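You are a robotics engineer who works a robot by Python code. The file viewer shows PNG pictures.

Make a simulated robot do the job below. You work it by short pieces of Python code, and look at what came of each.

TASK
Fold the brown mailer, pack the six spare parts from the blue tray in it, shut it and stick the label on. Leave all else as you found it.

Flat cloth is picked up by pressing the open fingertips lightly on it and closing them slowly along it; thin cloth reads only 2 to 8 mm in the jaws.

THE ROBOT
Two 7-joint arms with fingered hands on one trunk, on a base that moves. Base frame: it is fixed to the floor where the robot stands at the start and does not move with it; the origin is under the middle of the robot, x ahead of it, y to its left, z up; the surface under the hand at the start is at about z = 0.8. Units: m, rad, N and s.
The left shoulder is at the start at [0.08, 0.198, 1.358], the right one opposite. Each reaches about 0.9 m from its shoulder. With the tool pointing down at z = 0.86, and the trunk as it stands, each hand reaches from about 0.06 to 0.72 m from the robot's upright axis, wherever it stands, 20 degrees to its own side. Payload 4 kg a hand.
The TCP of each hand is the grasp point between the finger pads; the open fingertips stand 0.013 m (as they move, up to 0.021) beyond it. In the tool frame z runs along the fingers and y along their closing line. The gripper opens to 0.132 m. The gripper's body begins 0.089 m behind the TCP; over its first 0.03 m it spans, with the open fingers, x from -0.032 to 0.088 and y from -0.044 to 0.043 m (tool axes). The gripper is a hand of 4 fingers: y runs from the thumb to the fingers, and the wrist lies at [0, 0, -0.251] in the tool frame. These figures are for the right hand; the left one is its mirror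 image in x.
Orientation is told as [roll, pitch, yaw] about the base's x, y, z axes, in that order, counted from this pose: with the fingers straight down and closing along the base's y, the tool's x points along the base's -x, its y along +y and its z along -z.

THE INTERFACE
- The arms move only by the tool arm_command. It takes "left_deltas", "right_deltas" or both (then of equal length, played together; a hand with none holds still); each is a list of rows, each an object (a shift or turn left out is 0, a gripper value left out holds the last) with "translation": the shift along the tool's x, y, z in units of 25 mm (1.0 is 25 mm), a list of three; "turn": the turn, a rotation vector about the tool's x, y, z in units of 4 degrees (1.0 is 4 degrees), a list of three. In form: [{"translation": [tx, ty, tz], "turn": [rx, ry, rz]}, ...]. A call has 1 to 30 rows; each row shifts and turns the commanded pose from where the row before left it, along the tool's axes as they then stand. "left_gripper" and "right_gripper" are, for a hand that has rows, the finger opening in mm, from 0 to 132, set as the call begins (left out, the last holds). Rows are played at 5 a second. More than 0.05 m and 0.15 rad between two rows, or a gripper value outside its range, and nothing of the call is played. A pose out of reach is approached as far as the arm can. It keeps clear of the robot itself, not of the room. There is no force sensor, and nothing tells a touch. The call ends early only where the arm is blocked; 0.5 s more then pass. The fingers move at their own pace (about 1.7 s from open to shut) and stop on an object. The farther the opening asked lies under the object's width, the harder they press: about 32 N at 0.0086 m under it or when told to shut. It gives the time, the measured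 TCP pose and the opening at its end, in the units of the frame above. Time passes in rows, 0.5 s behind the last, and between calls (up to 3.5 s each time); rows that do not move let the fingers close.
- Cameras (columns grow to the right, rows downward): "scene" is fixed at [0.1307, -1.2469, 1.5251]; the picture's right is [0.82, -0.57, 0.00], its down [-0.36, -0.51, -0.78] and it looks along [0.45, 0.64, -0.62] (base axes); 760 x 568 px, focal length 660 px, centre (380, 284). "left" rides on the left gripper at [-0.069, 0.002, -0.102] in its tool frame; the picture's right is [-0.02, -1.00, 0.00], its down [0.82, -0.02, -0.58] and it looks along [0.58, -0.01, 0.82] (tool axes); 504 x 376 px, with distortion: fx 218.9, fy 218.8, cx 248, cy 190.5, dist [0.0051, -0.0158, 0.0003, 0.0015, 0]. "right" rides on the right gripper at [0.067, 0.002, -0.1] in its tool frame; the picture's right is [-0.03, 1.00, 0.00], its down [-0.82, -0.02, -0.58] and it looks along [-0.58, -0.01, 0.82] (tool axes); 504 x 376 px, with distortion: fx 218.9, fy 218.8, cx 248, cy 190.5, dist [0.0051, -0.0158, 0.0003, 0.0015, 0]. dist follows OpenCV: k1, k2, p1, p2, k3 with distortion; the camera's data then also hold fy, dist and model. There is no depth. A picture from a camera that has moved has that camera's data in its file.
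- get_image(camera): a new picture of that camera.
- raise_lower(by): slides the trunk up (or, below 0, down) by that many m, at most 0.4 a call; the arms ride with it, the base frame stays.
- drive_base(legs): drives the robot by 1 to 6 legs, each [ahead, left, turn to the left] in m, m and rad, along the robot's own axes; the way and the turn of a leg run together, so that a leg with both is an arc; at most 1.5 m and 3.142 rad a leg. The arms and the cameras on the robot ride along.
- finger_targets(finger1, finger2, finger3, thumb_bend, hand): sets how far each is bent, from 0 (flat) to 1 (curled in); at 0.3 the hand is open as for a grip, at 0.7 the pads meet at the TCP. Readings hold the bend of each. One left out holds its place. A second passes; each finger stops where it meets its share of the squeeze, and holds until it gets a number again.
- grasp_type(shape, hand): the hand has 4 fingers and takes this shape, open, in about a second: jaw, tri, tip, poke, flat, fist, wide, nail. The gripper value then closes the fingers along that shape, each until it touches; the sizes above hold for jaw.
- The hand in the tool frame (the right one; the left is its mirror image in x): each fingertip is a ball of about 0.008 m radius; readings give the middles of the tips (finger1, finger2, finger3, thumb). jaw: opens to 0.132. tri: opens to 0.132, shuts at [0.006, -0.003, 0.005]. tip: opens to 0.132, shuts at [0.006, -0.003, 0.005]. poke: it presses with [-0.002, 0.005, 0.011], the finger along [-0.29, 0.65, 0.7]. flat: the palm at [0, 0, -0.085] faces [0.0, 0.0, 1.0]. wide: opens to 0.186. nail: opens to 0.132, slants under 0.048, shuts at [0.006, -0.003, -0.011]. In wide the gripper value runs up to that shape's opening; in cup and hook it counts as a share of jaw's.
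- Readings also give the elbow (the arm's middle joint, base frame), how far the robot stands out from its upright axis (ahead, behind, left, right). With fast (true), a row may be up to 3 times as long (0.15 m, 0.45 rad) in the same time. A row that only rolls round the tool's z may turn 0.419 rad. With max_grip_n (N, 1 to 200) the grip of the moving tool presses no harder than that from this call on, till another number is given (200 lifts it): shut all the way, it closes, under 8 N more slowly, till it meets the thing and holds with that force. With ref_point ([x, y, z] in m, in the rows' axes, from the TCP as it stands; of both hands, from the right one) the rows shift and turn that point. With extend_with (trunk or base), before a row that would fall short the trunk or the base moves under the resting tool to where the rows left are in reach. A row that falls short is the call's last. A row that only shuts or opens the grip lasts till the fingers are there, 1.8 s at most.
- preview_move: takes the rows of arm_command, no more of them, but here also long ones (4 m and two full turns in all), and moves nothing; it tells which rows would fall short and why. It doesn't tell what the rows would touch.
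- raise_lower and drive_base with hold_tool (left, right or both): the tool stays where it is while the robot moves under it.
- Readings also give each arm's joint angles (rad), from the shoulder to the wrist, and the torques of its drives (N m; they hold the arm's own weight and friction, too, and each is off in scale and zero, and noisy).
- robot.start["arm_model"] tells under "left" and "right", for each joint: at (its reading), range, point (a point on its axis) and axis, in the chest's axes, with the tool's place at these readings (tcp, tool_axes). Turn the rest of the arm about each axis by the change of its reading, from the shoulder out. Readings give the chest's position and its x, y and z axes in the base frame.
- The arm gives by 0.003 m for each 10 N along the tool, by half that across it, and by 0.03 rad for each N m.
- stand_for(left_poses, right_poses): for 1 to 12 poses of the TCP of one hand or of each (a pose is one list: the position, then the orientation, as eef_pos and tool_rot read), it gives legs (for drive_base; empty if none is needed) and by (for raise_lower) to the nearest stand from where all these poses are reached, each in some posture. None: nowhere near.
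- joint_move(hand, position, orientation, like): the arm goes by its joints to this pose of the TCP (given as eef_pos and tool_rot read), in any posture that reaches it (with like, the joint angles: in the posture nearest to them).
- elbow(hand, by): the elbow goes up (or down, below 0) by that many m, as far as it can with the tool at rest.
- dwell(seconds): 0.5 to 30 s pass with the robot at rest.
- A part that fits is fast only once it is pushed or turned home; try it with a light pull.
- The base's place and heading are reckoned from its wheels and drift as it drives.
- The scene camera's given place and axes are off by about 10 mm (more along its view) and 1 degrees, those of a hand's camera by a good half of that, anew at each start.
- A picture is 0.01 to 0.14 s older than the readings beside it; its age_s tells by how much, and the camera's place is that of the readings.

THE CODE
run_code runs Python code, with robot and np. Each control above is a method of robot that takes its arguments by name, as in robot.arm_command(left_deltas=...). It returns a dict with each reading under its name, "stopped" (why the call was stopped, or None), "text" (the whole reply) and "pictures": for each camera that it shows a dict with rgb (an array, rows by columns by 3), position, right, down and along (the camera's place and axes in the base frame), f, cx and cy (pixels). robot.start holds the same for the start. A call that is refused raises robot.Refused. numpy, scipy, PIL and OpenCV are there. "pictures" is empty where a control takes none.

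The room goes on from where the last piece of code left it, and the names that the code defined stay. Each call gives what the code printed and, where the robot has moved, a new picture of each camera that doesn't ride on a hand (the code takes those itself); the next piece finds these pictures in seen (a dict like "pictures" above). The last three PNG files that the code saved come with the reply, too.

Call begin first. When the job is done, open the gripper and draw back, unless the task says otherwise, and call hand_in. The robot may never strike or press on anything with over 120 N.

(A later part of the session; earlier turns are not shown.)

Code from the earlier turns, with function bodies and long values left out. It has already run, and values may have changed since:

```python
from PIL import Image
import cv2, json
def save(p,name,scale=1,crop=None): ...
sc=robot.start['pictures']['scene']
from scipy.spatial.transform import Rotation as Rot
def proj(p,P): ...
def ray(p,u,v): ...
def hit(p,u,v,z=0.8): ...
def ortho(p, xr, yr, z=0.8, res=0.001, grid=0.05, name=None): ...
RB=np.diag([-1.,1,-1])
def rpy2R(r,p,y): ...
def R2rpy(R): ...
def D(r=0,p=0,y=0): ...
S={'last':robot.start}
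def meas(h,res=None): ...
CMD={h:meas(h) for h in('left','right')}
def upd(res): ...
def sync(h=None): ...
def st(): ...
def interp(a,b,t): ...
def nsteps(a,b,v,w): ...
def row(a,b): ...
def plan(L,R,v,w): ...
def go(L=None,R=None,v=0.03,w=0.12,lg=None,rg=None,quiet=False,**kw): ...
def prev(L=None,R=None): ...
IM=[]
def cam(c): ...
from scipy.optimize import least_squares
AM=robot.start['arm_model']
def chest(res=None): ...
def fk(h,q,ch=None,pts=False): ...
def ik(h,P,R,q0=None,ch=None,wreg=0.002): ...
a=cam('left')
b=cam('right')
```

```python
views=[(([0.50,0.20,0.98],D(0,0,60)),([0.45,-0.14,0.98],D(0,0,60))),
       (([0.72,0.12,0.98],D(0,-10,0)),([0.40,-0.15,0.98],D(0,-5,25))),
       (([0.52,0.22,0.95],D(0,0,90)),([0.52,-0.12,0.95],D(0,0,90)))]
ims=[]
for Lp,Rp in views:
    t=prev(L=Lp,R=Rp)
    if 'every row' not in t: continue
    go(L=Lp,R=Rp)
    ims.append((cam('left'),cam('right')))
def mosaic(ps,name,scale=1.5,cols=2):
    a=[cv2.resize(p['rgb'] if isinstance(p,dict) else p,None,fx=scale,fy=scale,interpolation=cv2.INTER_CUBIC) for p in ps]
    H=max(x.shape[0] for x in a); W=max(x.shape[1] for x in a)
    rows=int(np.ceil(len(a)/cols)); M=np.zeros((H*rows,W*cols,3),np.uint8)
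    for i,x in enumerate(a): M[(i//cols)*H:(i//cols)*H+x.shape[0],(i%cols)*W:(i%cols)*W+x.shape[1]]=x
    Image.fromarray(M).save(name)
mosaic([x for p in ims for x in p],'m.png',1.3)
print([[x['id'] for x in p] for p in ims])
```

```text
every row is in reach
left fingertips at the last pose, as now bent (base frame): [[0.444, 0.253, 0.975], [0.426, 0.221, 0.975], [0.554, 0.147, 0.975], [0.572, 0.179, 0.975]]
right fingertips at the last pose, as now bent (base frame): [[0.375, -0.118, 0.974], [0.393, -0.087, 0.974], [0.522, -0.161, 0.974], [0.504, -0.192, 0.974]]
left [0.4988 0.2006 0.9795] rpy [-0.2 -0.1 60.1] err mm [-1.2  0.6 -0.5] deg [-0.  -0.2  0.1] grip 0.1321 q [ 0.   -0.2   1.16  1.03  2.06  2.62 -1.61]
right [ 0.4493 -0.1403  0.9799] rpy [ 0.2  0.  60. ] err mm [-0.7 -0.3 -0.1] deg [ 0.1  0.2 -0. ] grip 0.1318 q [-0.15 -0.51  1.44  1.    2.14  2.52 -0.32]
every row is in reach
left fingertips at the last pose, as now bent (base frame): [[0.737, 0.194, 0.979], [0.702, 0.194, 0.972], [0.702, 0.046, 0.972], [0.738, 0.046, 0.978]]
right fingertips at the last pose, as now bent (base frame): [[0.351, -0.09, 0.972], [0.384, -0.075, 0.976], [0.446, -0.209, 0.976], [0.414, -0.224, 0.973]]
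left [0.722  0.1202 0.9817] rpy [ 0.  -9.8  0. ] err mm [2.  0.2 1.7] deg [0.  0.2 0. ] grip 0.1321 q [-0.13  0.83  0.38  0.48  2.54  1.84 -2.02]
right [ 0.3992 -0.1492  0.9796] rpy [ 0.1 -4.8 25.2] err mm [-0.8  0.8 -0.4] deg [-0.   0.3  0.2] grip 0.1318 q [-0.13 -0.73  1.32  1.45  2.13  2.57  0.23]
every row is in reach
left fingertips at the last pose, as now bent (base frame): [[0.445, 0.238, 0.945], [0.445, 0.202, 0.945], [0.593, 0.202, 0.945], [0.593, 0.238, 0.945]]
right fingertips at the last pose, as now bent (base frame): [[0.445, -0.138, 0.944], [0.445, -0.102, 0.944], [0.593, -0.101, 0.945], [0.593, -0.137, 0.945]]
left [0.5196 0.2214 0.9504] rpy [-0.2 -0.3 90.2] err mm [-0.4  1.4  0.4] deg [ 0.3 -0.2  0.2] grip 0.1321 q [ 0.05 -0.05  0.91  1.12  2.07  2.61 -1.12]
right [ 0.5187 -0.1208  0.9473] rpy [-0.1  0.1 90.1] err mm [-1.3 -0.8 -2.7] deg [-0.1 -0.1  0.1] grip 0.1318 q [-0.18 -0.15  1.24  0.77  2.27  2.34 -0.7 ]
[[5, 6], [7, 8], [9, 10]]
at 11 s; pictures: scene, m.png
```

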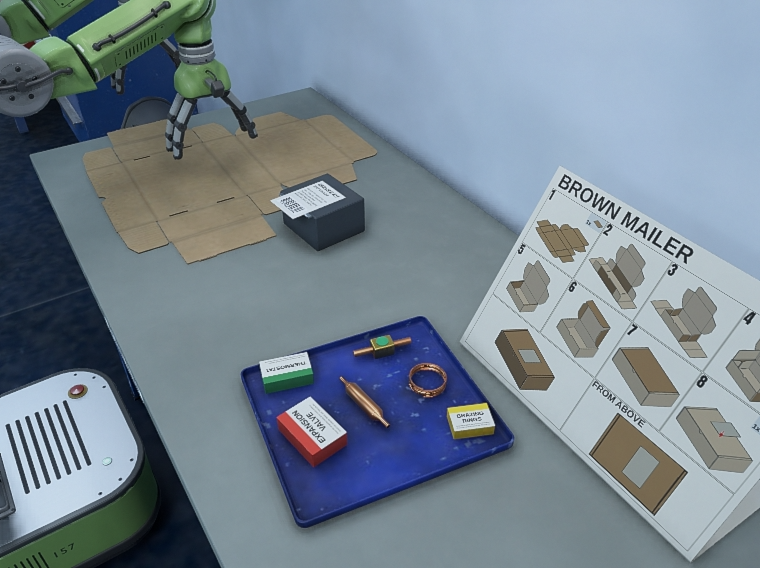

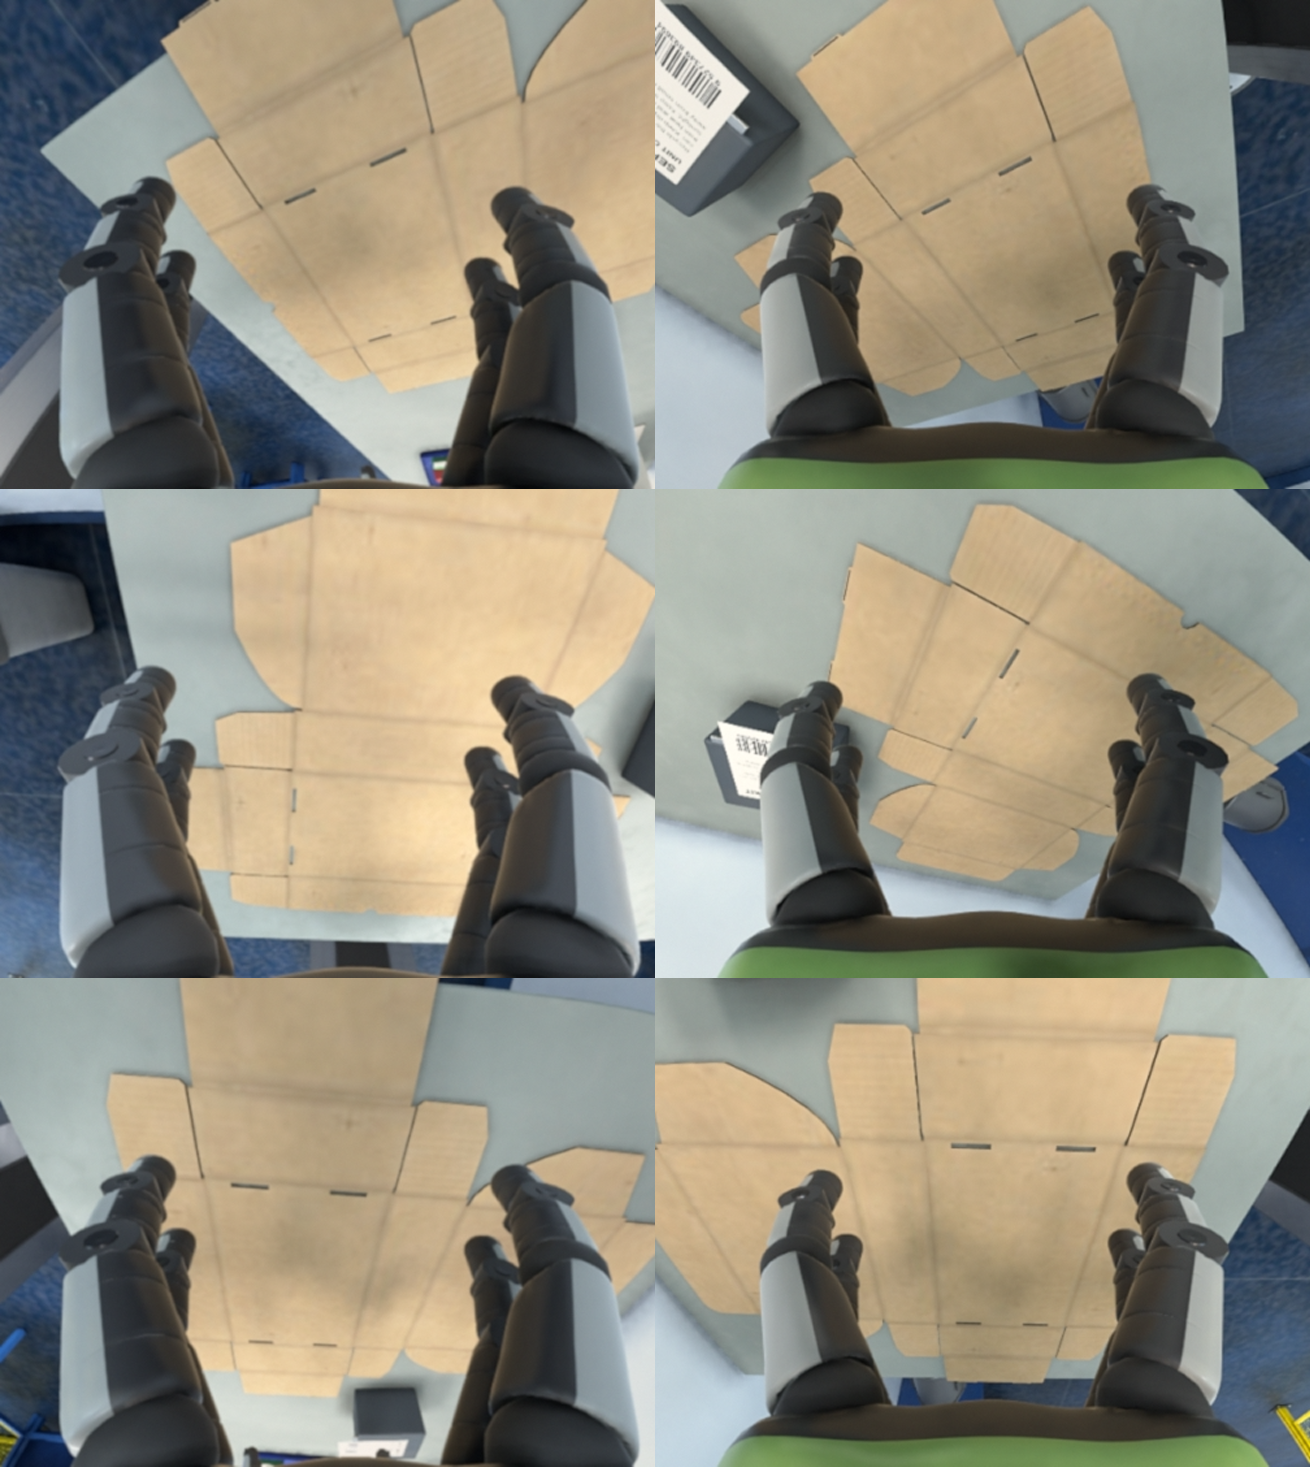

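```python
def fmask(c):
    m=np.full((376,504),255,np.uint8)
    if c=='left':
        polys=[[(35,376),(38,195),(72,148),(108,128),(142,135),(158,195),(152,280),(185,340),(185,376)],[(335,376),(350,270),(350,195),(372,150),(395,135),(448,158),(476,220),(498,376)]]
    else:
        polys=[[(40,376),(75,320),(74,205),(88,160),(125,140),(152,150),(168,200),(165,270),(190,320),(325,320),(345,250),(340,195),(358,140),(390,135),(425,158),(448,200),(445,320),(480,376)]]
    for p in polys: cv2.fillPoly(m,[np.array(p,np.int32)],0)
    m[:4]=0;m[-8:]=0;m[:,:4]=0;m[:,-4:]=0
    return m
XR=(0.18,0.98);YR=(-0.34,0.42)
cal=[p for p in IM if p['cam']!='scene']
def og(p,z=0.8):
    im=ortho(p,XR,YR,z=z,grid=0).astype(np.float32)
    q=dict(p); q['rgb']=fmask(p['cam']) if p['cam']!='scene' else np.full((568,760),255,np.uint8)
    mk=ortho(q,XR,YR,z=z,grid=0)>250
    return cv2.GaussianBlur(im[...,0]*1.0-0.4*im[...,2],(0,0),1.0),mk
O=[og(p) for p in cal]
# approx feature places
F={'sLF':(0.447,0.156),'sLB':(0.54,0.152),'sRF':(0.434,-0.105),'sRB':(0.527,-0.109),'cLF':(0.403,0.163),'cLB':(0.584,0.156),'cRF':(0.389,-0.108),'cRB':(0.57,-0.115),
 'iLF':(0.415,0.32),'iLB':(0.587,0.315),'iRF':(0.385,-0.263),'iRB':(0.555,-0.27),'TL':(0.245,0.318),'notch':(0.328,0.03),'jL':(0.66,0.145),'jR':(0.645,-0.115),
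 'oLF':(0.405,0.245),'oRF':(0.388,-0.187),'oLB':(0.587,0.24),'oRB':(0.567,-0.195),'dL':(0.81,0.21),'dR':(0.785,-0.19)}
def xy2rc(x,y): return (XR[1]-x)/0.001,(YR[1]-y)/0.001
def rc2xy(r,c): return XR[1]-r*0.001,YR[1]-c*0.001
obs=[]
for k,(x,y) in F.items():
    r_,c_=map(lambda v:int(round(v)),xy2rc(x,y)); hw=24 if k[0]=='s' else 20
    ok=[i for i,(g,m) in enumerate(O) if m[r_-hw-5:r_+hw+6,c_-hw-5:c_+hw+6].all()]
    if len(ok)<2: print(k,'few',ok); continue
    ref=min(ok,key=lambda i:np.linalg.norm(cal[i]['position']-[x,y,0.8]))
    T=O[ref][0][r_-hw:r_+hw+1,c_-hw:c_+hw+1]; out=[]
    for i in ok:
        s=22; W=O[i][0][r_-hw-s:r_+hw+s+1,c_-hw-s:c_+hw+s+1]
        M=cv2.matchTemplate(W,T,cv2.TM_CCOEFF_NORMED); a_,b_=np.unravel_index(M.argmax(),M.shape)
        if M.max()<0.7 or a_ in(0,2*s) or b_ in (0,2*s): continue
        da=0.5*(M[a_-1,b_]-M[a_+1,b_])/(M[a_-1,b_]-2*M[a_,b_]+M[a_+1,b_]); db=0.5*(M[a_,b_-1]-M[a_,b_+1])/(M[a_,b_-1]-2*M[a_,b_]+M[a_,b_+1])
        xx,yy=rc2xy(r_+a_-s+da,c_+b_-s+db); uv=proj(cal[i],[xx,yy,0.8]); out.append((k,i,uv))
    if len(out)>=2: obs+=out
    print(k,len(ok),len(out))
keys=sorted({o[0] for o in obs})
CAL={'left':np.zeros(6),'right':np.zeros(6),'scene':np.zeros(6)}
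def corr(p,c=None):
    c=CAL[p['cam']] if c is None else c
    raw=p.get('raw') or {k:p[k] for k in('position','right','down','along')}
    Rc=np.stack([raw['right'],raw['down'],raw['along']],1); U,_,Vt=np.linalg.svd(Rc); Rc=U@Vt
    q=dict(p); q['raw']=raw; q['position']=raw['position']+Rc@c[:3]; Rn=Rc@Rot.from_rotvec(c[3:]).as_matrix()
    q['right'],q['down'],q['along']=Rn.T; return q
def resid(x):
    cs={'left':x[:6],'right':x[6:12]}; P=x[12:].reshape(-1,3); cc=[corr(p,cs[p['cam']]) for p in cal]
    r=[proj(cc[i],P[keys.index(k)])-uv for k,i,uv in obs]
    return np.r_[np.concatenate(r),x[0:3]/0.005*.5,x[3:6]/0.01*.5,x[6:9]/0.005*.5,x[9:12]/0.01*.5,(P[:,2]-0.8)/0.1]
x0=np.r_[np.zeros(12),np.array([[*F[k],0.8] for k in keys]).ravel()]
s=least_squares(resid,x0,loss='soft_l1',f_scale=0.7)
print(np.round(s.x[:12],4)); rr=s.fun[:2*len(obs)].reshape(-1,2); print('rms',np.sqrt((rr**2).mean()),np.median(np.abs(rr)))
for k,P in zip(keys,s.x[12:].reshape(-1,3)): print(k,np.round(P,4),sum(o[0]==k for o in obs))
```

```text
sLF 5 5
sLB 7 7
sRF 6 6
sRB 6 6
cLF 6 6
cLB 7 7
cRF 6 6
cRB 6 6
iLF 2 2
iLB 2 2
iRF few [4]
iRB 3 3
TL few [4]
notch 6 6
jL 5 5
jR 5 5
oLF 6 6
oRF 4 4
oLB 5 5
oRB 4 4
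dL 2 2
dR 3 3
[-0.0032  0.0004 -0.0049 -0.0088 -0.006  -0.0036  0.0008  0.0026 -0.0203
 -0.0008 -0.0086 -0.0008]
rms 0.32750493596101227 0.2050527656283947
cLB [0.5775 0.1585 0.8085] 7
cLF [0.4027 0.1685 0.8075] 6
cRB [ 0.5733 -0.1215  0.8088] 6
cRF [ 0.3831 -0.1089  0.8091] 6
dL [0.8084 0.2142 0.8087] 2
dR [ 0.7928 -0.2006  0.8113] 3
iLB [0.5929 0.3258 0.8084] 2
iLF [0.4148 0.3241 0.808 ] 2
iRB [ 0.5556 -0.2817  0.8104] 3
jL [0.6585 0.1491 0.8075] 5
jR [ 0.6438 -0.1043  0.8085] 5
notch [0.3202 0.0334 0.8089] 6
oLB [0.5801 0.241  0.809 ] 5
oLF [0.4011 0.246  0.8086] 6
oRB [ 0.5683 -0.2045  0.8096] 4
oRF [ 0.3797 -0.1933  0.81  ] 4
sLB [0.5343 0.1546 0.8088] 7
sLF [0.4424 0.158  0.8088] 5
sRB [ 0.5287 -0.1154  0.8094] 6
sRF [ 0.4323 -0.111   0.809 ] 6
at 11 s; pictures: none, as the robot has not moved
```

```python
CAL['left']=s.x[:6].copy(); CAL['right']=s.x[6:12].copy()
def tipsW(h,res=None):
    res=res or S['last']; p,R=meas(h,res); return np.array(res[h+'_fingertips'])@R.T+p
def drawtips(p,cs,sc_=4,crop=(40,110,470,240)):
    im=cv2.resize(p['rgb'],None,fx=sc_,fy=sc_,interpolation=cv2.INTER_CUBIC)
    P=p['tips']@p['tool'][1].T+p['tool'][0]
    for c,col in cs:
        q=corr(p,c)
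        for t in P:
            d=t-q['position']; d/=np.linalg.norm(d); e1=np.cross(d,[0,0,1.]); e1/=np.linalg.norm(e1); e2=np.cross(d,e1)
            pts=proj(q,[t+0.008*(np.cos(a)*e1+np.sin(a)*e2) for a in np.linspace(0,6.283,30)])
            cv2.polylines(im,[((pts+0.5)*sc_-0.5).astype(np.int32)],True,col,1)
    return im[crop[1]*sc_:crop[3]*sc_,crop[0]*sc_:crop[2]*sc_]
A=drawtips(IM[9],[(np.zeros(6),(255,0,0)),(CAL['left'],(0,255,0))],3)
B=drawtips(IM[10],[(np.zeros(6),(255,0,0)),(CAL['right'],(0,255,0))],3)
Image.fromarray(np.vstack([A,B])).save('m.png')
```

```text
at 11 s; pictures: m.png
```

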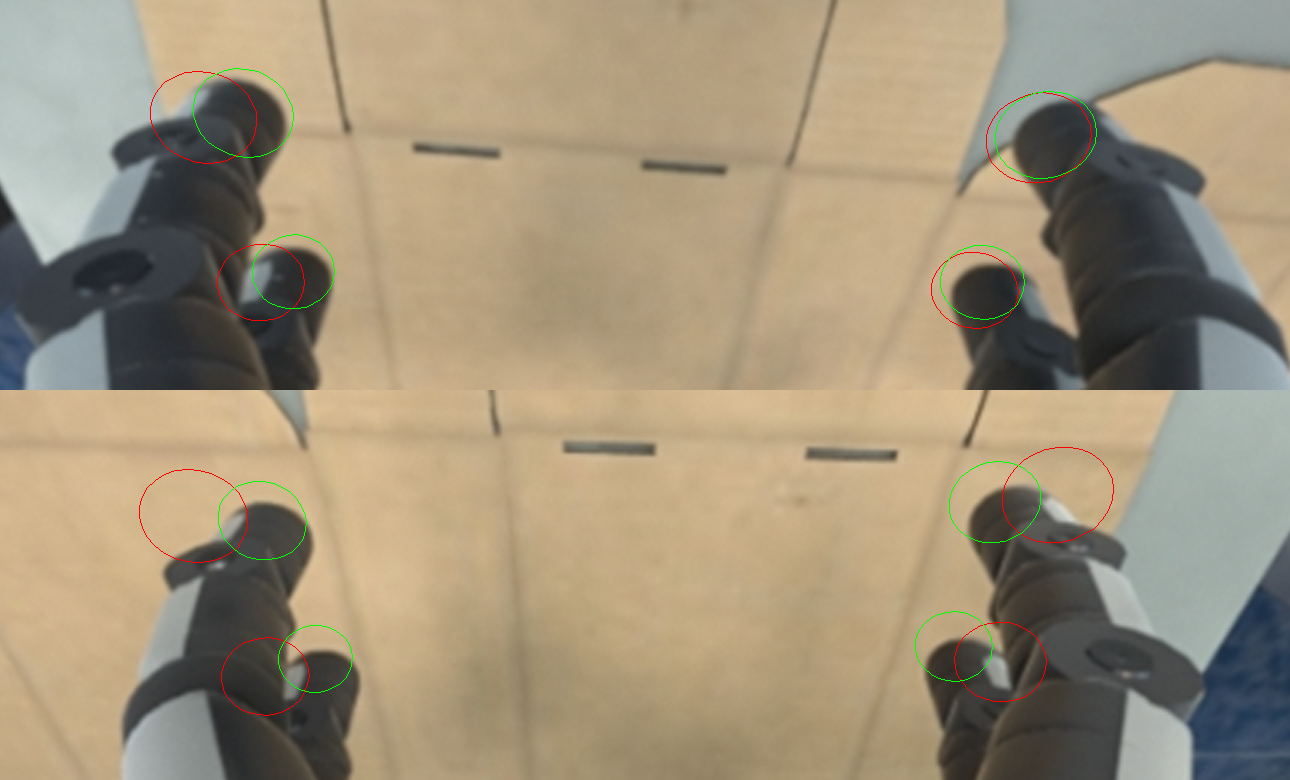

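```python
tipobs={9:[(236,125),(294,286),(1062,143),(993,302)],10:[(270,153),(324,295),(1014,138),(963,285)]}
TO=[]
for i,L_ in tipobs.items():
    p=IM[i]; P=p['tips']@p['tool'][1].T+p['tool'][0]; uvp=proj(corr(p),P)
    for a_ in L_:
        uv=(np.array(a_)+0.5)/3-0.5+[40,110]; j=np.argmin(np.linalg.norm(uvp-uv,axis=1)); TO.append((i,P[j],uv))
def resid2(x):
    cs={'left':x[:6],'right':x[6:12]}
    return np.r_[resid(x),np.concatenate([0.5*(proj(corr(IM[i],cs[IM[i]['cam']]),P)-uv) for i,P,uv in TO])]
s2=least_squares(resid2,s.x,loss='soft_l1',f_scale=0.7)
print(np.round(s2.x[:12],4)); rr=s2.fun[:2*len(obs)].reshape(-1,2); print('rms',np.sqrt((rr**2).mean()),np.round(s2.fun[-16:]*2,1))
FP=dict(zip(keys,s2.x[12:].reshape(-1,3)))
for k in keys: print(k,np.round(FP[k],4))
CAL['left']=s2.x[:6].copy(); CAL['right']=s2.x[6:12].copy()
zt=np.median([P[2] for P in FP.values()]); print(zt)
# composite
XR2=(0.2,1.0);YR2=(-0.36,0.38)
acc=0;ws=0
for p in cal:
    q=corr(p); im=ortho(q,XR2,YR2,z=zt,res=0.0006,grid=0).astype(float)
    q2=dict(q); q2['rgb']=fmask(p['cam']); mk=ortho(q2,XR2,YR2,z=zt,res=0.0006,grid=0)>250
    xs=np.arange(XR2[1],XR2[0],-0.0006); ys=np.arange(YR2[1],YR2[0],-0.0006); X,Y=np.meshgrid(xs,ys,indexing='ij')
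    d2=(X-q['position'][0])**2+(Y-q['position'][1])**2+(q['position'][2]-zt)**2
    w=mk*(((q['position'][2]-zt)/d2**1.5)**4)
    acc=acc+im*w[...,None]; ws=ws+w
comp=(acc/np.maximum(ws,1e-9)[...,None]).clip(0,255).astype(np.uint8)
Image.fromarray(comp).save('comp.png'); print(comp.shape)
```

```text
[-0.0042 -0.0022 -0.0009 -0.008  -0.0029 -0.0034 -0.0017 -0.0027 -0.0174
 -0.0046 -0.0048 -0.0013]
rms 0.40422740657863915 [-0.4 -0.2 -2.3 -0.  -0.4  1.4  0.2 -2.  -1.9 -0.4 -2.  -1.9 -0.9 -1.1
  1.3 -2.4]
cLB [0.5779 0.1583 0.8032]
cLF [0.4023 0.1687 0.8019]
cRB [ 0.5746 -0.1228  0.8025]
cRF [ 0.383  -0.1106  0.8028]
dL [0.809  0.2142 0.8049]
dR [ 0.7945 -0.2015  0.8055]
iLB [0.5941 0.3297 0.8023]
iLF [0.4147 0.3236 0.8041]
iRB [ 0.5567 -0.2834  0.8044]
jL [0.6589 0.1492 0.8024]
jR [ 0.6445 -0.1051  0.8031]
notch [0.319  0.0326 0.8025]
oLB [0.5803 0.241  0.8039]
oLF [0.401  0.246  0.8036]
oRB [ 0.5693 -0.2061  0.8034]
oRF [ 0.3794 -0.1953  0.8034]
sLB [0.5345 0.1544 0.8034]
sLF [0.4425 0.1579 0.8035]
sRB [ 0.5298 -0.1167  0.803 ]
sRF [ 0.4326 -0.1124  0.8023]
0.8032692716604877
(1334, 1234, 3)
at 11 s; pictures: comp.png
```

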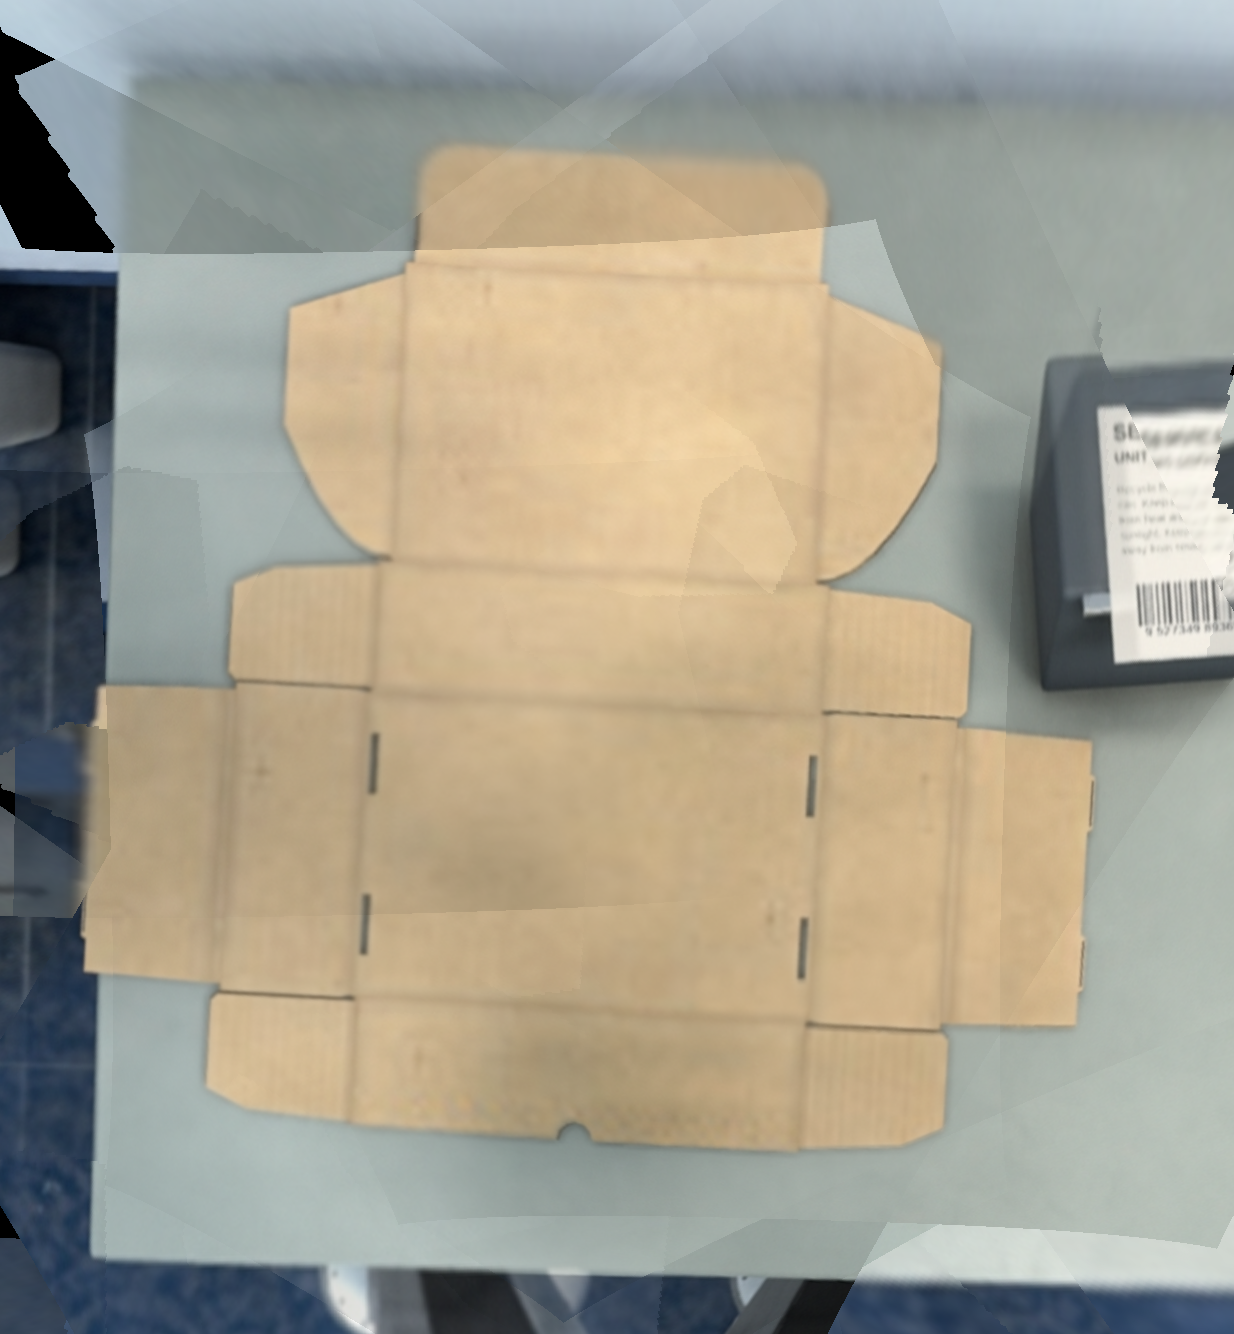

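```python
import time
def frame(z,x=None,y=None):
    z=np.array(z,float); z/=np.linalg.norm(z)
    if x is not None:
        x=np.array(x,float); x-=z*(x@z); x/=np.linalg.norm(x); y=np.cross(z,x)
    else:
        y=np.array(y,float); y-=z*(y@z); y/=np.linalg.norm(y); x=np.cross(y,z)
    return np.stack([x,y,z],1)
Pv=np.array([0.40,-0.62,1.02]); ry=Pv-sc['position']; ry/=np.linalg.norm(ry)
zz=np.array([0,0,-1.]); zz-=ry*(zz@ry)
Rv=frame(zz,x=-ry); print(np.degrees(R2rpy(Rv)))
t=prev(R=[([0.45,-0.2,1.03],D(0,0,75)),(Pv,Rv)])
if 'every row' in t:
    go(R=[([0.45,-0.2,1.03],D(0,0,75)),(Pv,Rv)],v=0.04)
    p=cam('scene'); print(proj(p,Pv))
```

```text
[ 0.         36.51239492 66.752893  ]
every row is in reach
right fingertips at the last pose, as now bent (base frame): [[0.324, -0.606, 1.026], [0.335, -0.58, 1.005], [0.471, -0.638, 1.005], [0.46, -0.665, 1.026]]
left [0.5198 0.2202 0.9501] rpy [ 0.1 -0.4 90. ] err mm [-0.2  0.2  0.1] deg [ 0.4  0.1 -0. ] grip 0.1321 q [ 0.05 -0.05  0.94  1.1   2.04  2.63 -1.15]
right [ 0.3977 -0.6214  1.0204] rpy [-0.2 36.3 66.9] err mm [-2.3 -1.4  0.4] deg [ 0.1 -0.2  0.3] grip 0.1318 q [ 0.65  0.04  1.06  0.84  1.78  2.15 -1.16]
[270.80279717 265.87850454]
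at 16 s; pictures: scene
```

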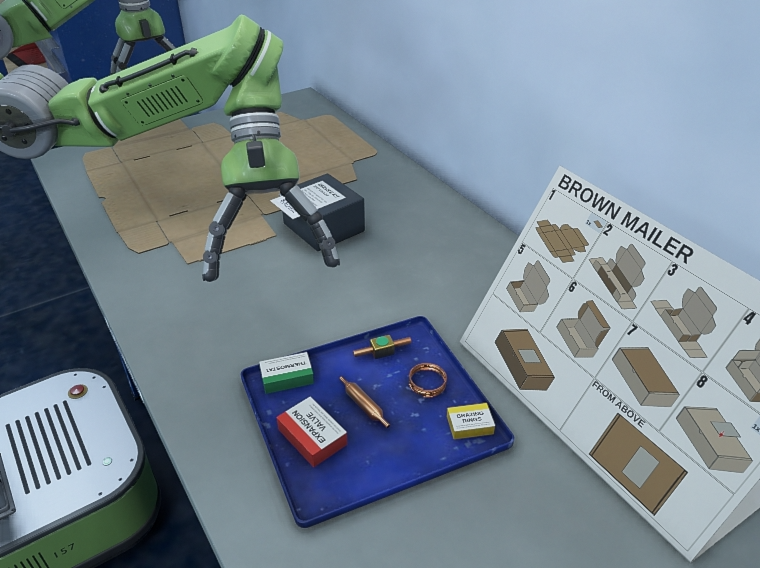

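```python
SH={}
def snap(name):
    p=cam('scene'); p['tool']=meas('right'); p['tips']=np.array(S['last']['right_fingertips']); SH[name]=p
    print(name,S['last']['right_grip_width'],S['last']['right_bend'],S['last']['right_fingertips'])
def grip(h,mm,n=1,**kw):
    a={h+'_deltas':[{}]*n,h+'_gripper':mm}; a.update(kw); return upd(robot.arm_command(**a))
def shape(h,s_): return upd(robot.grasp_type(shape=s_,hand=h))
def fing(h,**kw): return upd(robot.finger_targets(hand=h,**kw))
snap('open')
grip('right',70); snap('j70')
grip('right',30); snap('j30')
grip('right',0); snap('j0')
shape('right','nail'); snap('nail132')
grip('right',40); snap('nail40')
grip('right',15); snap('nail15')
grip('right',0); snap('nail0')
shape('right','poke'); snap('poke')
shape('right','flat'); snap('flat')
shape('right','fist'); snap('fist')
shape('right','wide'); snap('wide')
def tile(n):
    im=cv2.resize(SH[n]['rgb'][130:300,170:370],None,fx=2,fy=2,interpolation=cv2.INTER_CUBIC); cv2.putText(im,n,(5,20),0,0.7,(255,255,0),2); return im
mosaic([tile(n) for n in SH],'m.png',1,3)
```

```text
open 0.1318 [0.3, 0.3, 0.3, 0.3] [[0.0179, 0.0738, 0.005], [-0.0177, 0.0747, 0.0048], [-0.0182, -0.0746, 0.0058], [0.0181, -0.0743, 0.005]]
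j70 0.0716 [0.49, 0.49, 0.5, 0.48] [[0.0171, 0.0418, 0.0063], [-0.0178, 0.0421, 0.0061], [-0.018, -0.0419, 0.0055], [0.0182, -0.0442, 0.0065]]
j30 0.027 [0.66, 0.66, 0.66, 0.61] [[0.0183, 0.0147, 0.0022], [-0.0187, 0.0151, 0.0027], [-0.0181, -0.0146, 0.0032], [0.0178, -0.0191, 0.0043]]
j0 0.0 [0.71, 0.72, 0.72, 0.7] [[0.0183, 0.0052, 0.0036], [-0.0184, 0.0053, 0.004], [-0.0183, -0.0053, 0.0048], [0.0183, -0.0036, 0.0042]]
nail132 0.1207 [0.33, 0.31, 0.31, 0.34] [[0.0177, 0.069, 0.007], [-0.0179, 0.0719, 0.0062], [-0.0177, -0.0718, 0.0057], [0.0171, -0.0686, 0.0074]]
nail40 0.0339 [0.69, 0.69, 0.69, 0.49] [[0.0174, 0.02, -0.0136], [-0.017, 0.0197, -0.0139], [-0.0182, -0.0203, -0.014], [0.0176, -0.0246, -0.0118]]
nail15 0.0147 [0.72, 0.72, 0.72, 0.56] [[0.0184, 0.0139, -0.0121], [-0.0179, 0.0141, -0.0124], [-0.0183, -0.0136, -0.0105], [0.0168, -0.0148, -0.0115]]
nail0 0.0 [0.77, 0.76, 0.76, 0.87] [[0.018, 0.0045, -0.0123], [-0.0181, 0.0048, -0.0121], [-0.018, -0.0046, -0.0108], [0.0178, -0.0046, -0.0116]]
poke 0.0 [0.81, 0.8, 0.8, 0.32] [[0.0181, 0.01, -0.0323], [-0.0181, 0.0083, -0.0284], [-0.018, -0.0098, -0.0301], [0.0011, 0.0017, 0.0047]]
flat 0.0 [0.58, 0.65, 0.65, 0.3] [[0.0182, 0.021, 0.0158], [-0.0189, 0.0095, 0.0135], [-0.0183, -0.0084, 0.0136], [0.0088, 0.0236, 0.0011]]
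fist 0.0 [0.83, 0.71, 0.69, 0.89] [[0.0181, -0.0196, -0.0063], [-0.0182, 0.0028, 0.0087], [-0.0183, -0.004, 0.0095], [0.0086, 0.0113, -0.0055]]
wide 0.149 [0.31, 0.28, 0.34, 0.0] [[0.0183, 0.0728, 0.0059], [-0.0181, 0.0767, 0.0028], [-0.0181, -0.0681, 0.0066], [0.0156, -0.0927, -0.0079]]
at 31 s; pictures: scene, m.png
```

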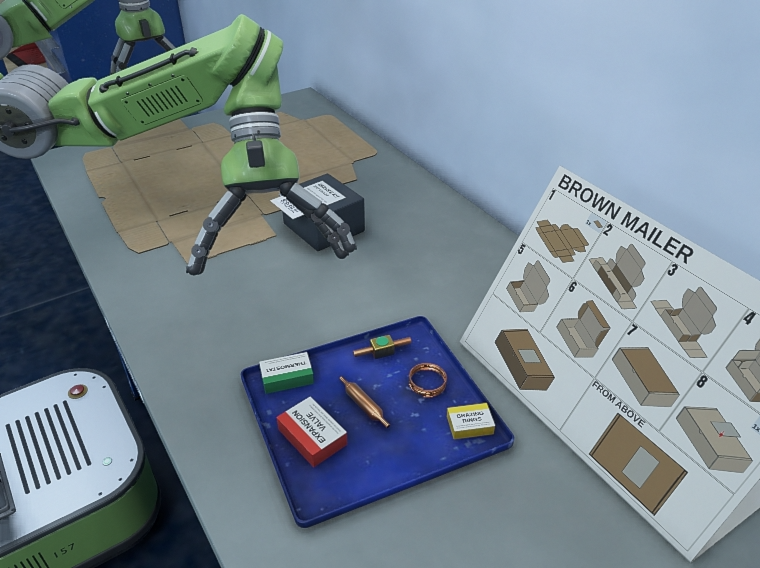

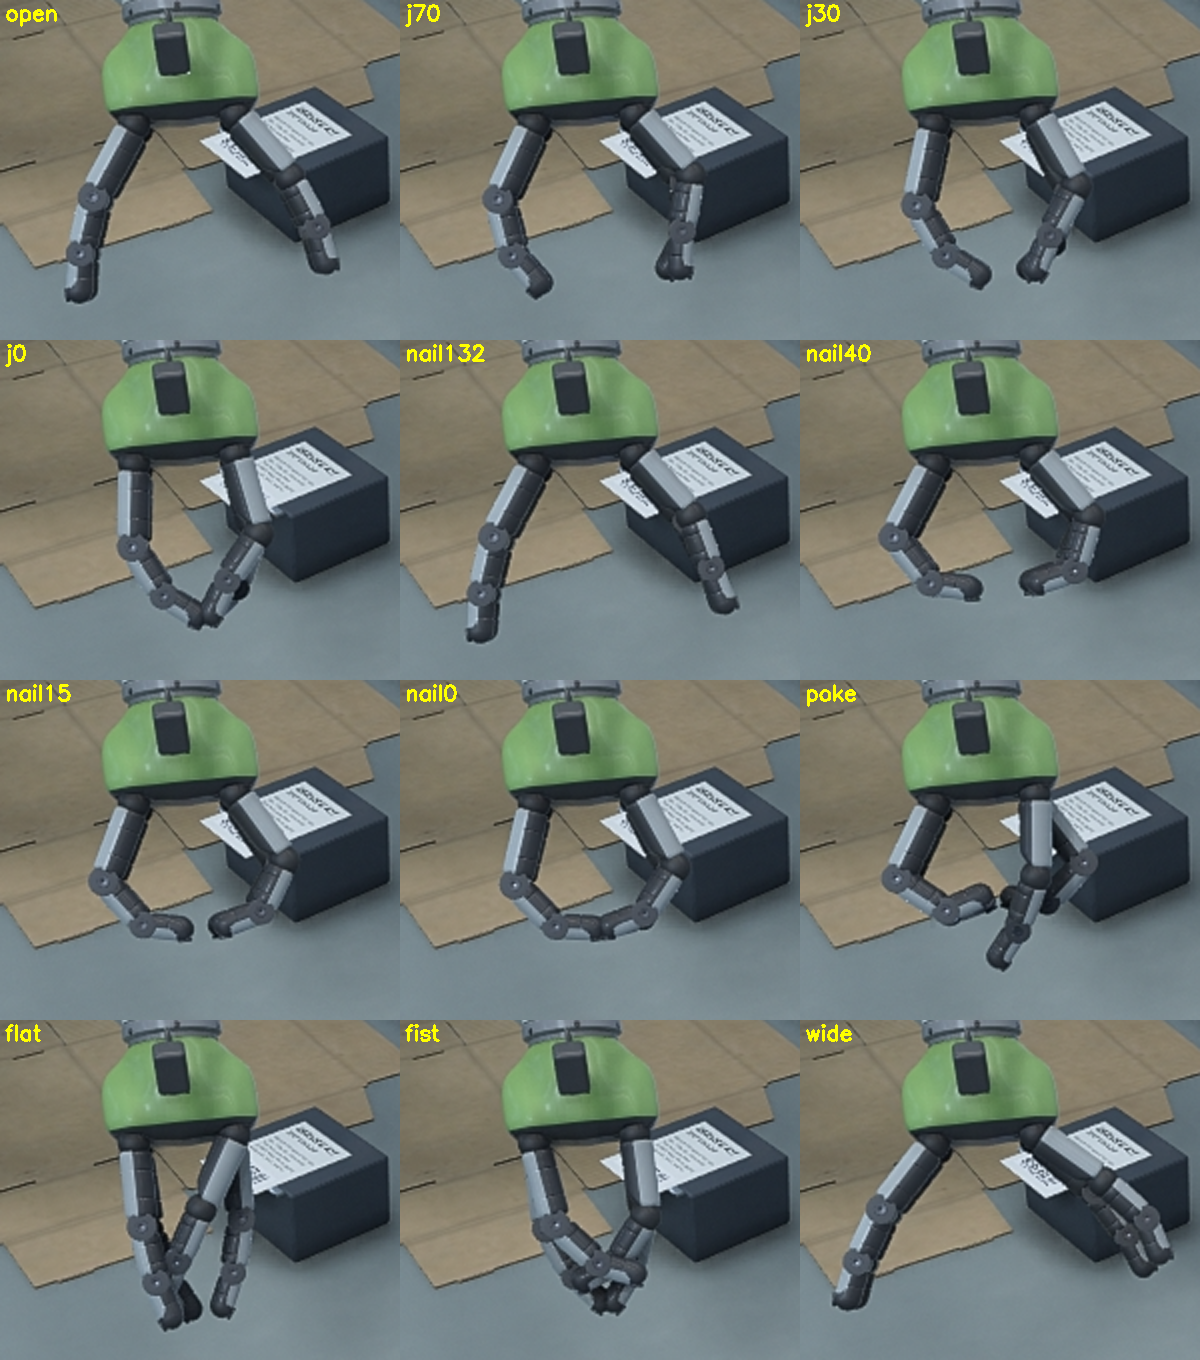

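```python
shape('right','jaw'); upd(robot.dwell(seconds=1.5)); snap('open2')
def cpx(c,r): return np.array([1.0-r*0.0006,0.38-c*0.0006,0.803])
pts={'iRF':cpx(1077,1025),'iRB':cpx(1092,741),'eRF1':cpx(943,1128),'eRF2':cpx(903,1145),'notch':cpx(574,1128),'sRF':cpx(803,948),'sRB':cpx(812,786),'sLB':cpx(374,763),'sLF':cpx(365,924),'TL':cpx(91,1257)-[0,0,.003],'iLF':cpx(85,971),'iLB':cpx(99,686),'dL':cpx(290,309),'dR':cpx(942,347),'jL':cpx(388,558),'tR':cpx(826,170),'eLF':cpx(207,1086)}
go(R=([0.40,-0.55,1.06],D(0,20,66)),quiet=True)
p=cam('scene'); S1=p
im=cv2.resize(IM[2]['rgb'][70:290,10:400],None,fx=3.5,fy=3.5,interpolation=cv2.INTER_CUBIC)
for k,P in pts.items():
    uv=(proj(IM[2],P)+0.5-[10,70])*3.5-0.5; cv2.circle(im,tuple(uv.astype(int)),3,(255,0,0),-1); cv2.putText(im,k,tuple(uv.astype(int)),0,0.5,(255,255,0),1)
Image.fromarray(im).save('m.png')
p=SH['open2']; im=cv2.resize(p['rgb'][130:300,170:370],None,fx=5,fy=5,interpolation=cv2.INTER_CUBIC)
for t in p['tips']@p['tool'][1].T+p['tool'][0]:
    uv=(proj(p,t)+0.5-[170,130])*5-0.5; cv2.circle(im,tuple(uv.astype(int)),30,(255,0,0),1); print(uv)
Image.fromarray(im).save('m2.png')
```

```text
open2 0.1314 [0.29, 0.3, 0.29, 0.3] [[0.018, 0.0753, 0.0049], [-0.0175, 0.0738, 0.0051], [-0.0181, -0.0757, 0.0047], [0.0178, -0.0732, 0.0054]]
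[192.69279818 744.92778098]
[211.46355172 741.8836185 ]
[792.92304888 666.10644478]
[796.06202865 669.89901164]
at 34 s; pictures: scene, m.png, m2.png
```

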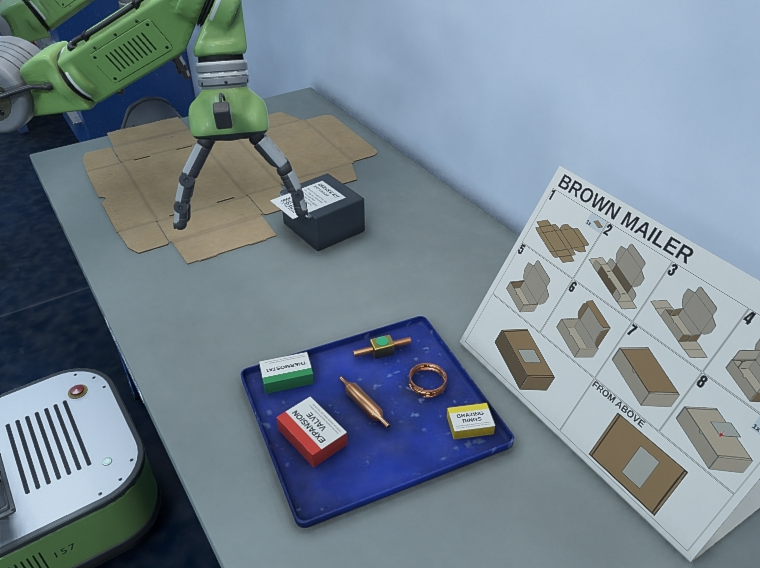

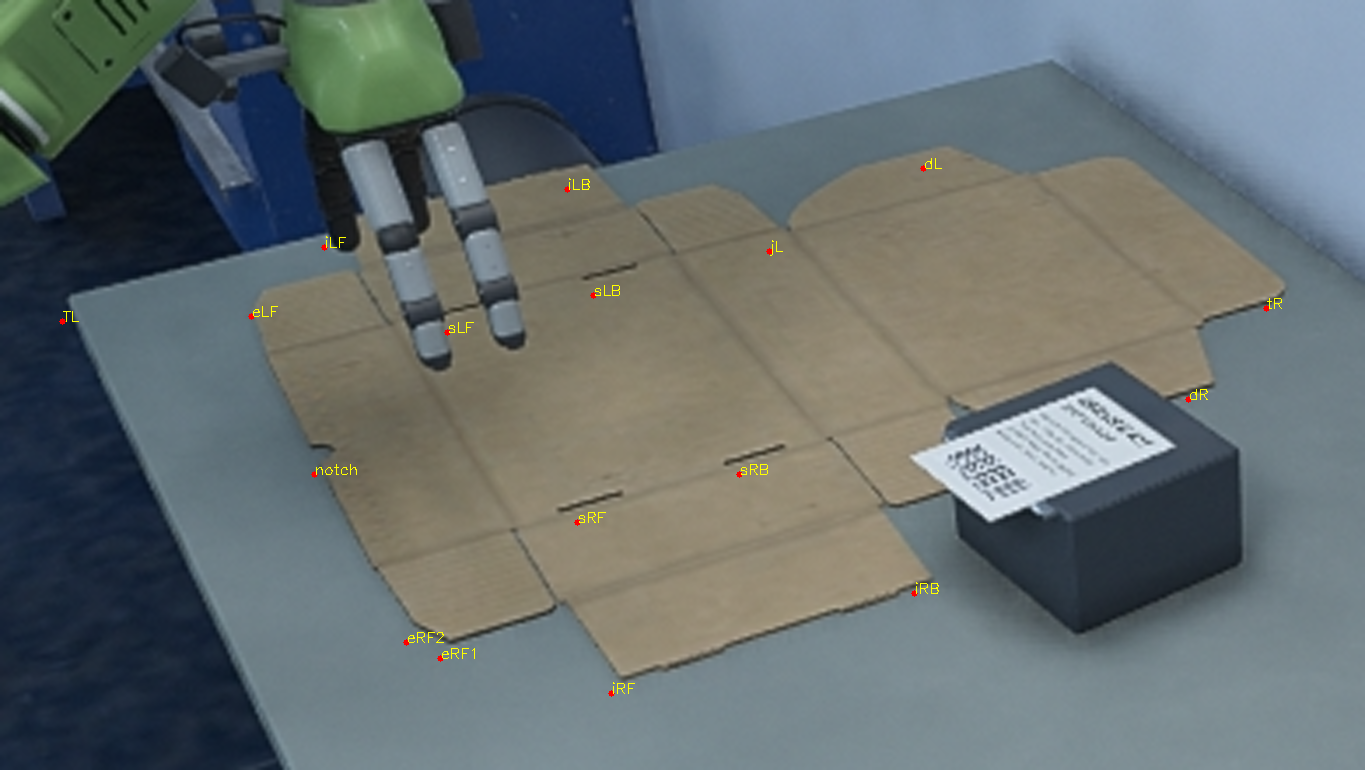

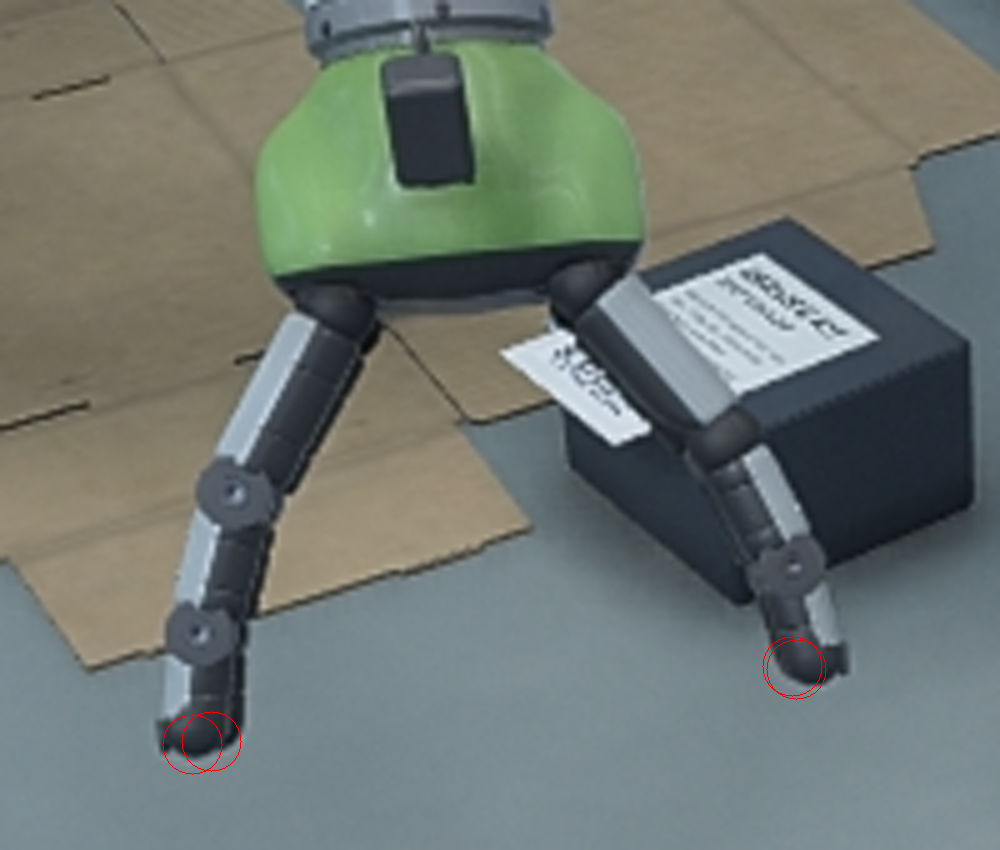

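```python
pk={'TL':(69,298),'eLF':(262,292),'iLB':(587,164),'sLB':(610,271),'sRB':(755,455),'sRF':(590,501),'iRF':(623,676),'iRB':(933,577),'eRF1':(450,640),'eRF2':(415,622),'notch':(323,450),'jL':(789,229),'dL':(946,147),'dR':(1214,383)}
SO=[(pts[k],(np.array(v)+0.5)/3.5-0.5+[10,70]) for k,v in pk.items()]
p=SH['open2']; T_=p['tips']@p['tool'][1].T+p['tool'][0]
SO+=[(T_[0],(np.array([197,728])+.5)/5-.5+[170,130]),(T_[3],(np.array([803,655])+.5)/5-.5+[170,130])]
T_=tipsW('right',robot.start)
SO+=[(T_[3],(np.array([433,352])+0.5)/3.5-0.5+[10,70]),(T_[2],(np.array([509,332])+0.5)/3.5-0.5+[10,70])]
def rs(c): 
    q=corr(IM[2],c); return np.r_[np.concatenate([proj(q,P)-uv for P,uv in SO]),c[:2]/0.01*.5,c[2]/0.03*.5,c[3:]/0.017*.5]
s3=least_squares(rs,np.zeros(6),loss='soft_l1',f_scale=0.5); print(np.round(s3.x,4),np.round(s3.fun[:-6],1))
CAL['scene']=s3.x
_cam=cam
def cam(c):
    p=corr(_cam(c)); IM[-1]=p; return p
# finger joints in tool frame
def toolpt(p,uv,xt=0.022):
    q=corr(p); d=ray(q,*uv); P,R=p['tool']; o=R.T@(q['position']-P); d=R.T@d; return o+d*(xt-o[0])/d[0]
for n,(ox,oy),pp in [('open',(0,0),[(135,125),(94,198),(80,254),(82,290)]),('j70',(400,0),[(535,125),(508,200),(513,256),(540,284)]),('j30',(800,0),[(935,125),(916,206),(947,255),(980,275)]),('j0',(0,340),[(135,462),(133,547),(165,598),(195,615)]),('nail40',(400,340),[(535,463),(493,538),(532,583),(570,585)])]:
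    print(n,[np.round(toolpt(SH[n],((u-ox+.5)/2-.5+170,(v-oy+.5)/2-.5+130))[1:],3).tolist() for u,v in pp])
Pt=np.array([0.50,-0.62,1.05]); Rt=frame([0.5,-0.3,-0.8],x=[-0.8,0.4,-0.6]); print(np.degrees(R2rpy(Rt)))
t=prev(R=(Pt,Rt))
if 'every row' in t:
    go(R=(Pt,Rt)); save(cam('right'),'r.png',2.5)
```

```text
[ 0.0022 -0.0029  0.0267 -0.0067 -0.0116 -0.0076] [ 1.2 -0.6  0.6 -0.2 -0.5  0.1 -0.2  0.3  0.  -0.  -0.   0.4 -0.6  0.4
 -0.6  0.1 -0.4  0.1 -0.2  0.7  0.2  0.8 -0.1 -0.1  0.  -0.7 -0.4 -0.5
 -0.4 -0.1  3.  -0.1  1.3 -0.5  0.7 -0.2]
open [[0.03, -0.088], [0.059, -0.048], [0.071, -0.017], [0.072, 0.005]]
j70 [[0.03, -0.088], [0.051, -0.046], [0.052, -0.013], [0.039, 0.005]]
j30 [[0.03, -0.088], [0.047, -0.042], [0.033, -0.011], [0.015, 0.003]]
j0 [[0.029, -0.09], [0.037, -0.04], [0.022, -0.008], [0.006, 0.004]]
nail40 [[0.03, -0.089], [0.059, -0.048], [0.04, -0.019], [0.019, -0.016]]
[ -2.6598512  -36.00227898 -26.44493441]
every row is in reach
right fingertips at the last pose, as now bent (base frame): [[0.523, -0.549, 1.032], [0.549, -0.562, 1.054], [0.479, -0.693, 1.059], [0.454, -0.68, 1.038]]
left [0.5197 0.2201 0.9501] rpy [ 0.  -0.3 90. ] err mm [-0.3  0.1  0.1] deg [0.3 0.  0. ] grip 0.1321 q [ 0.05 -0.04  0.92  1.11  2.06  2.61 -1.13]
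right [ 0.498  -0.6194  1.0497] rpy [ -2.1 -36.2 -26.8] err mm [-2.   0.6 -0.3] deg [ 0.3 -0.4 -0. ] grip 0.1314 q [0.88 0.25 0.51 1.45 2.71 1.96 0.61]
at 38 s; pictures: scene, r.png
```

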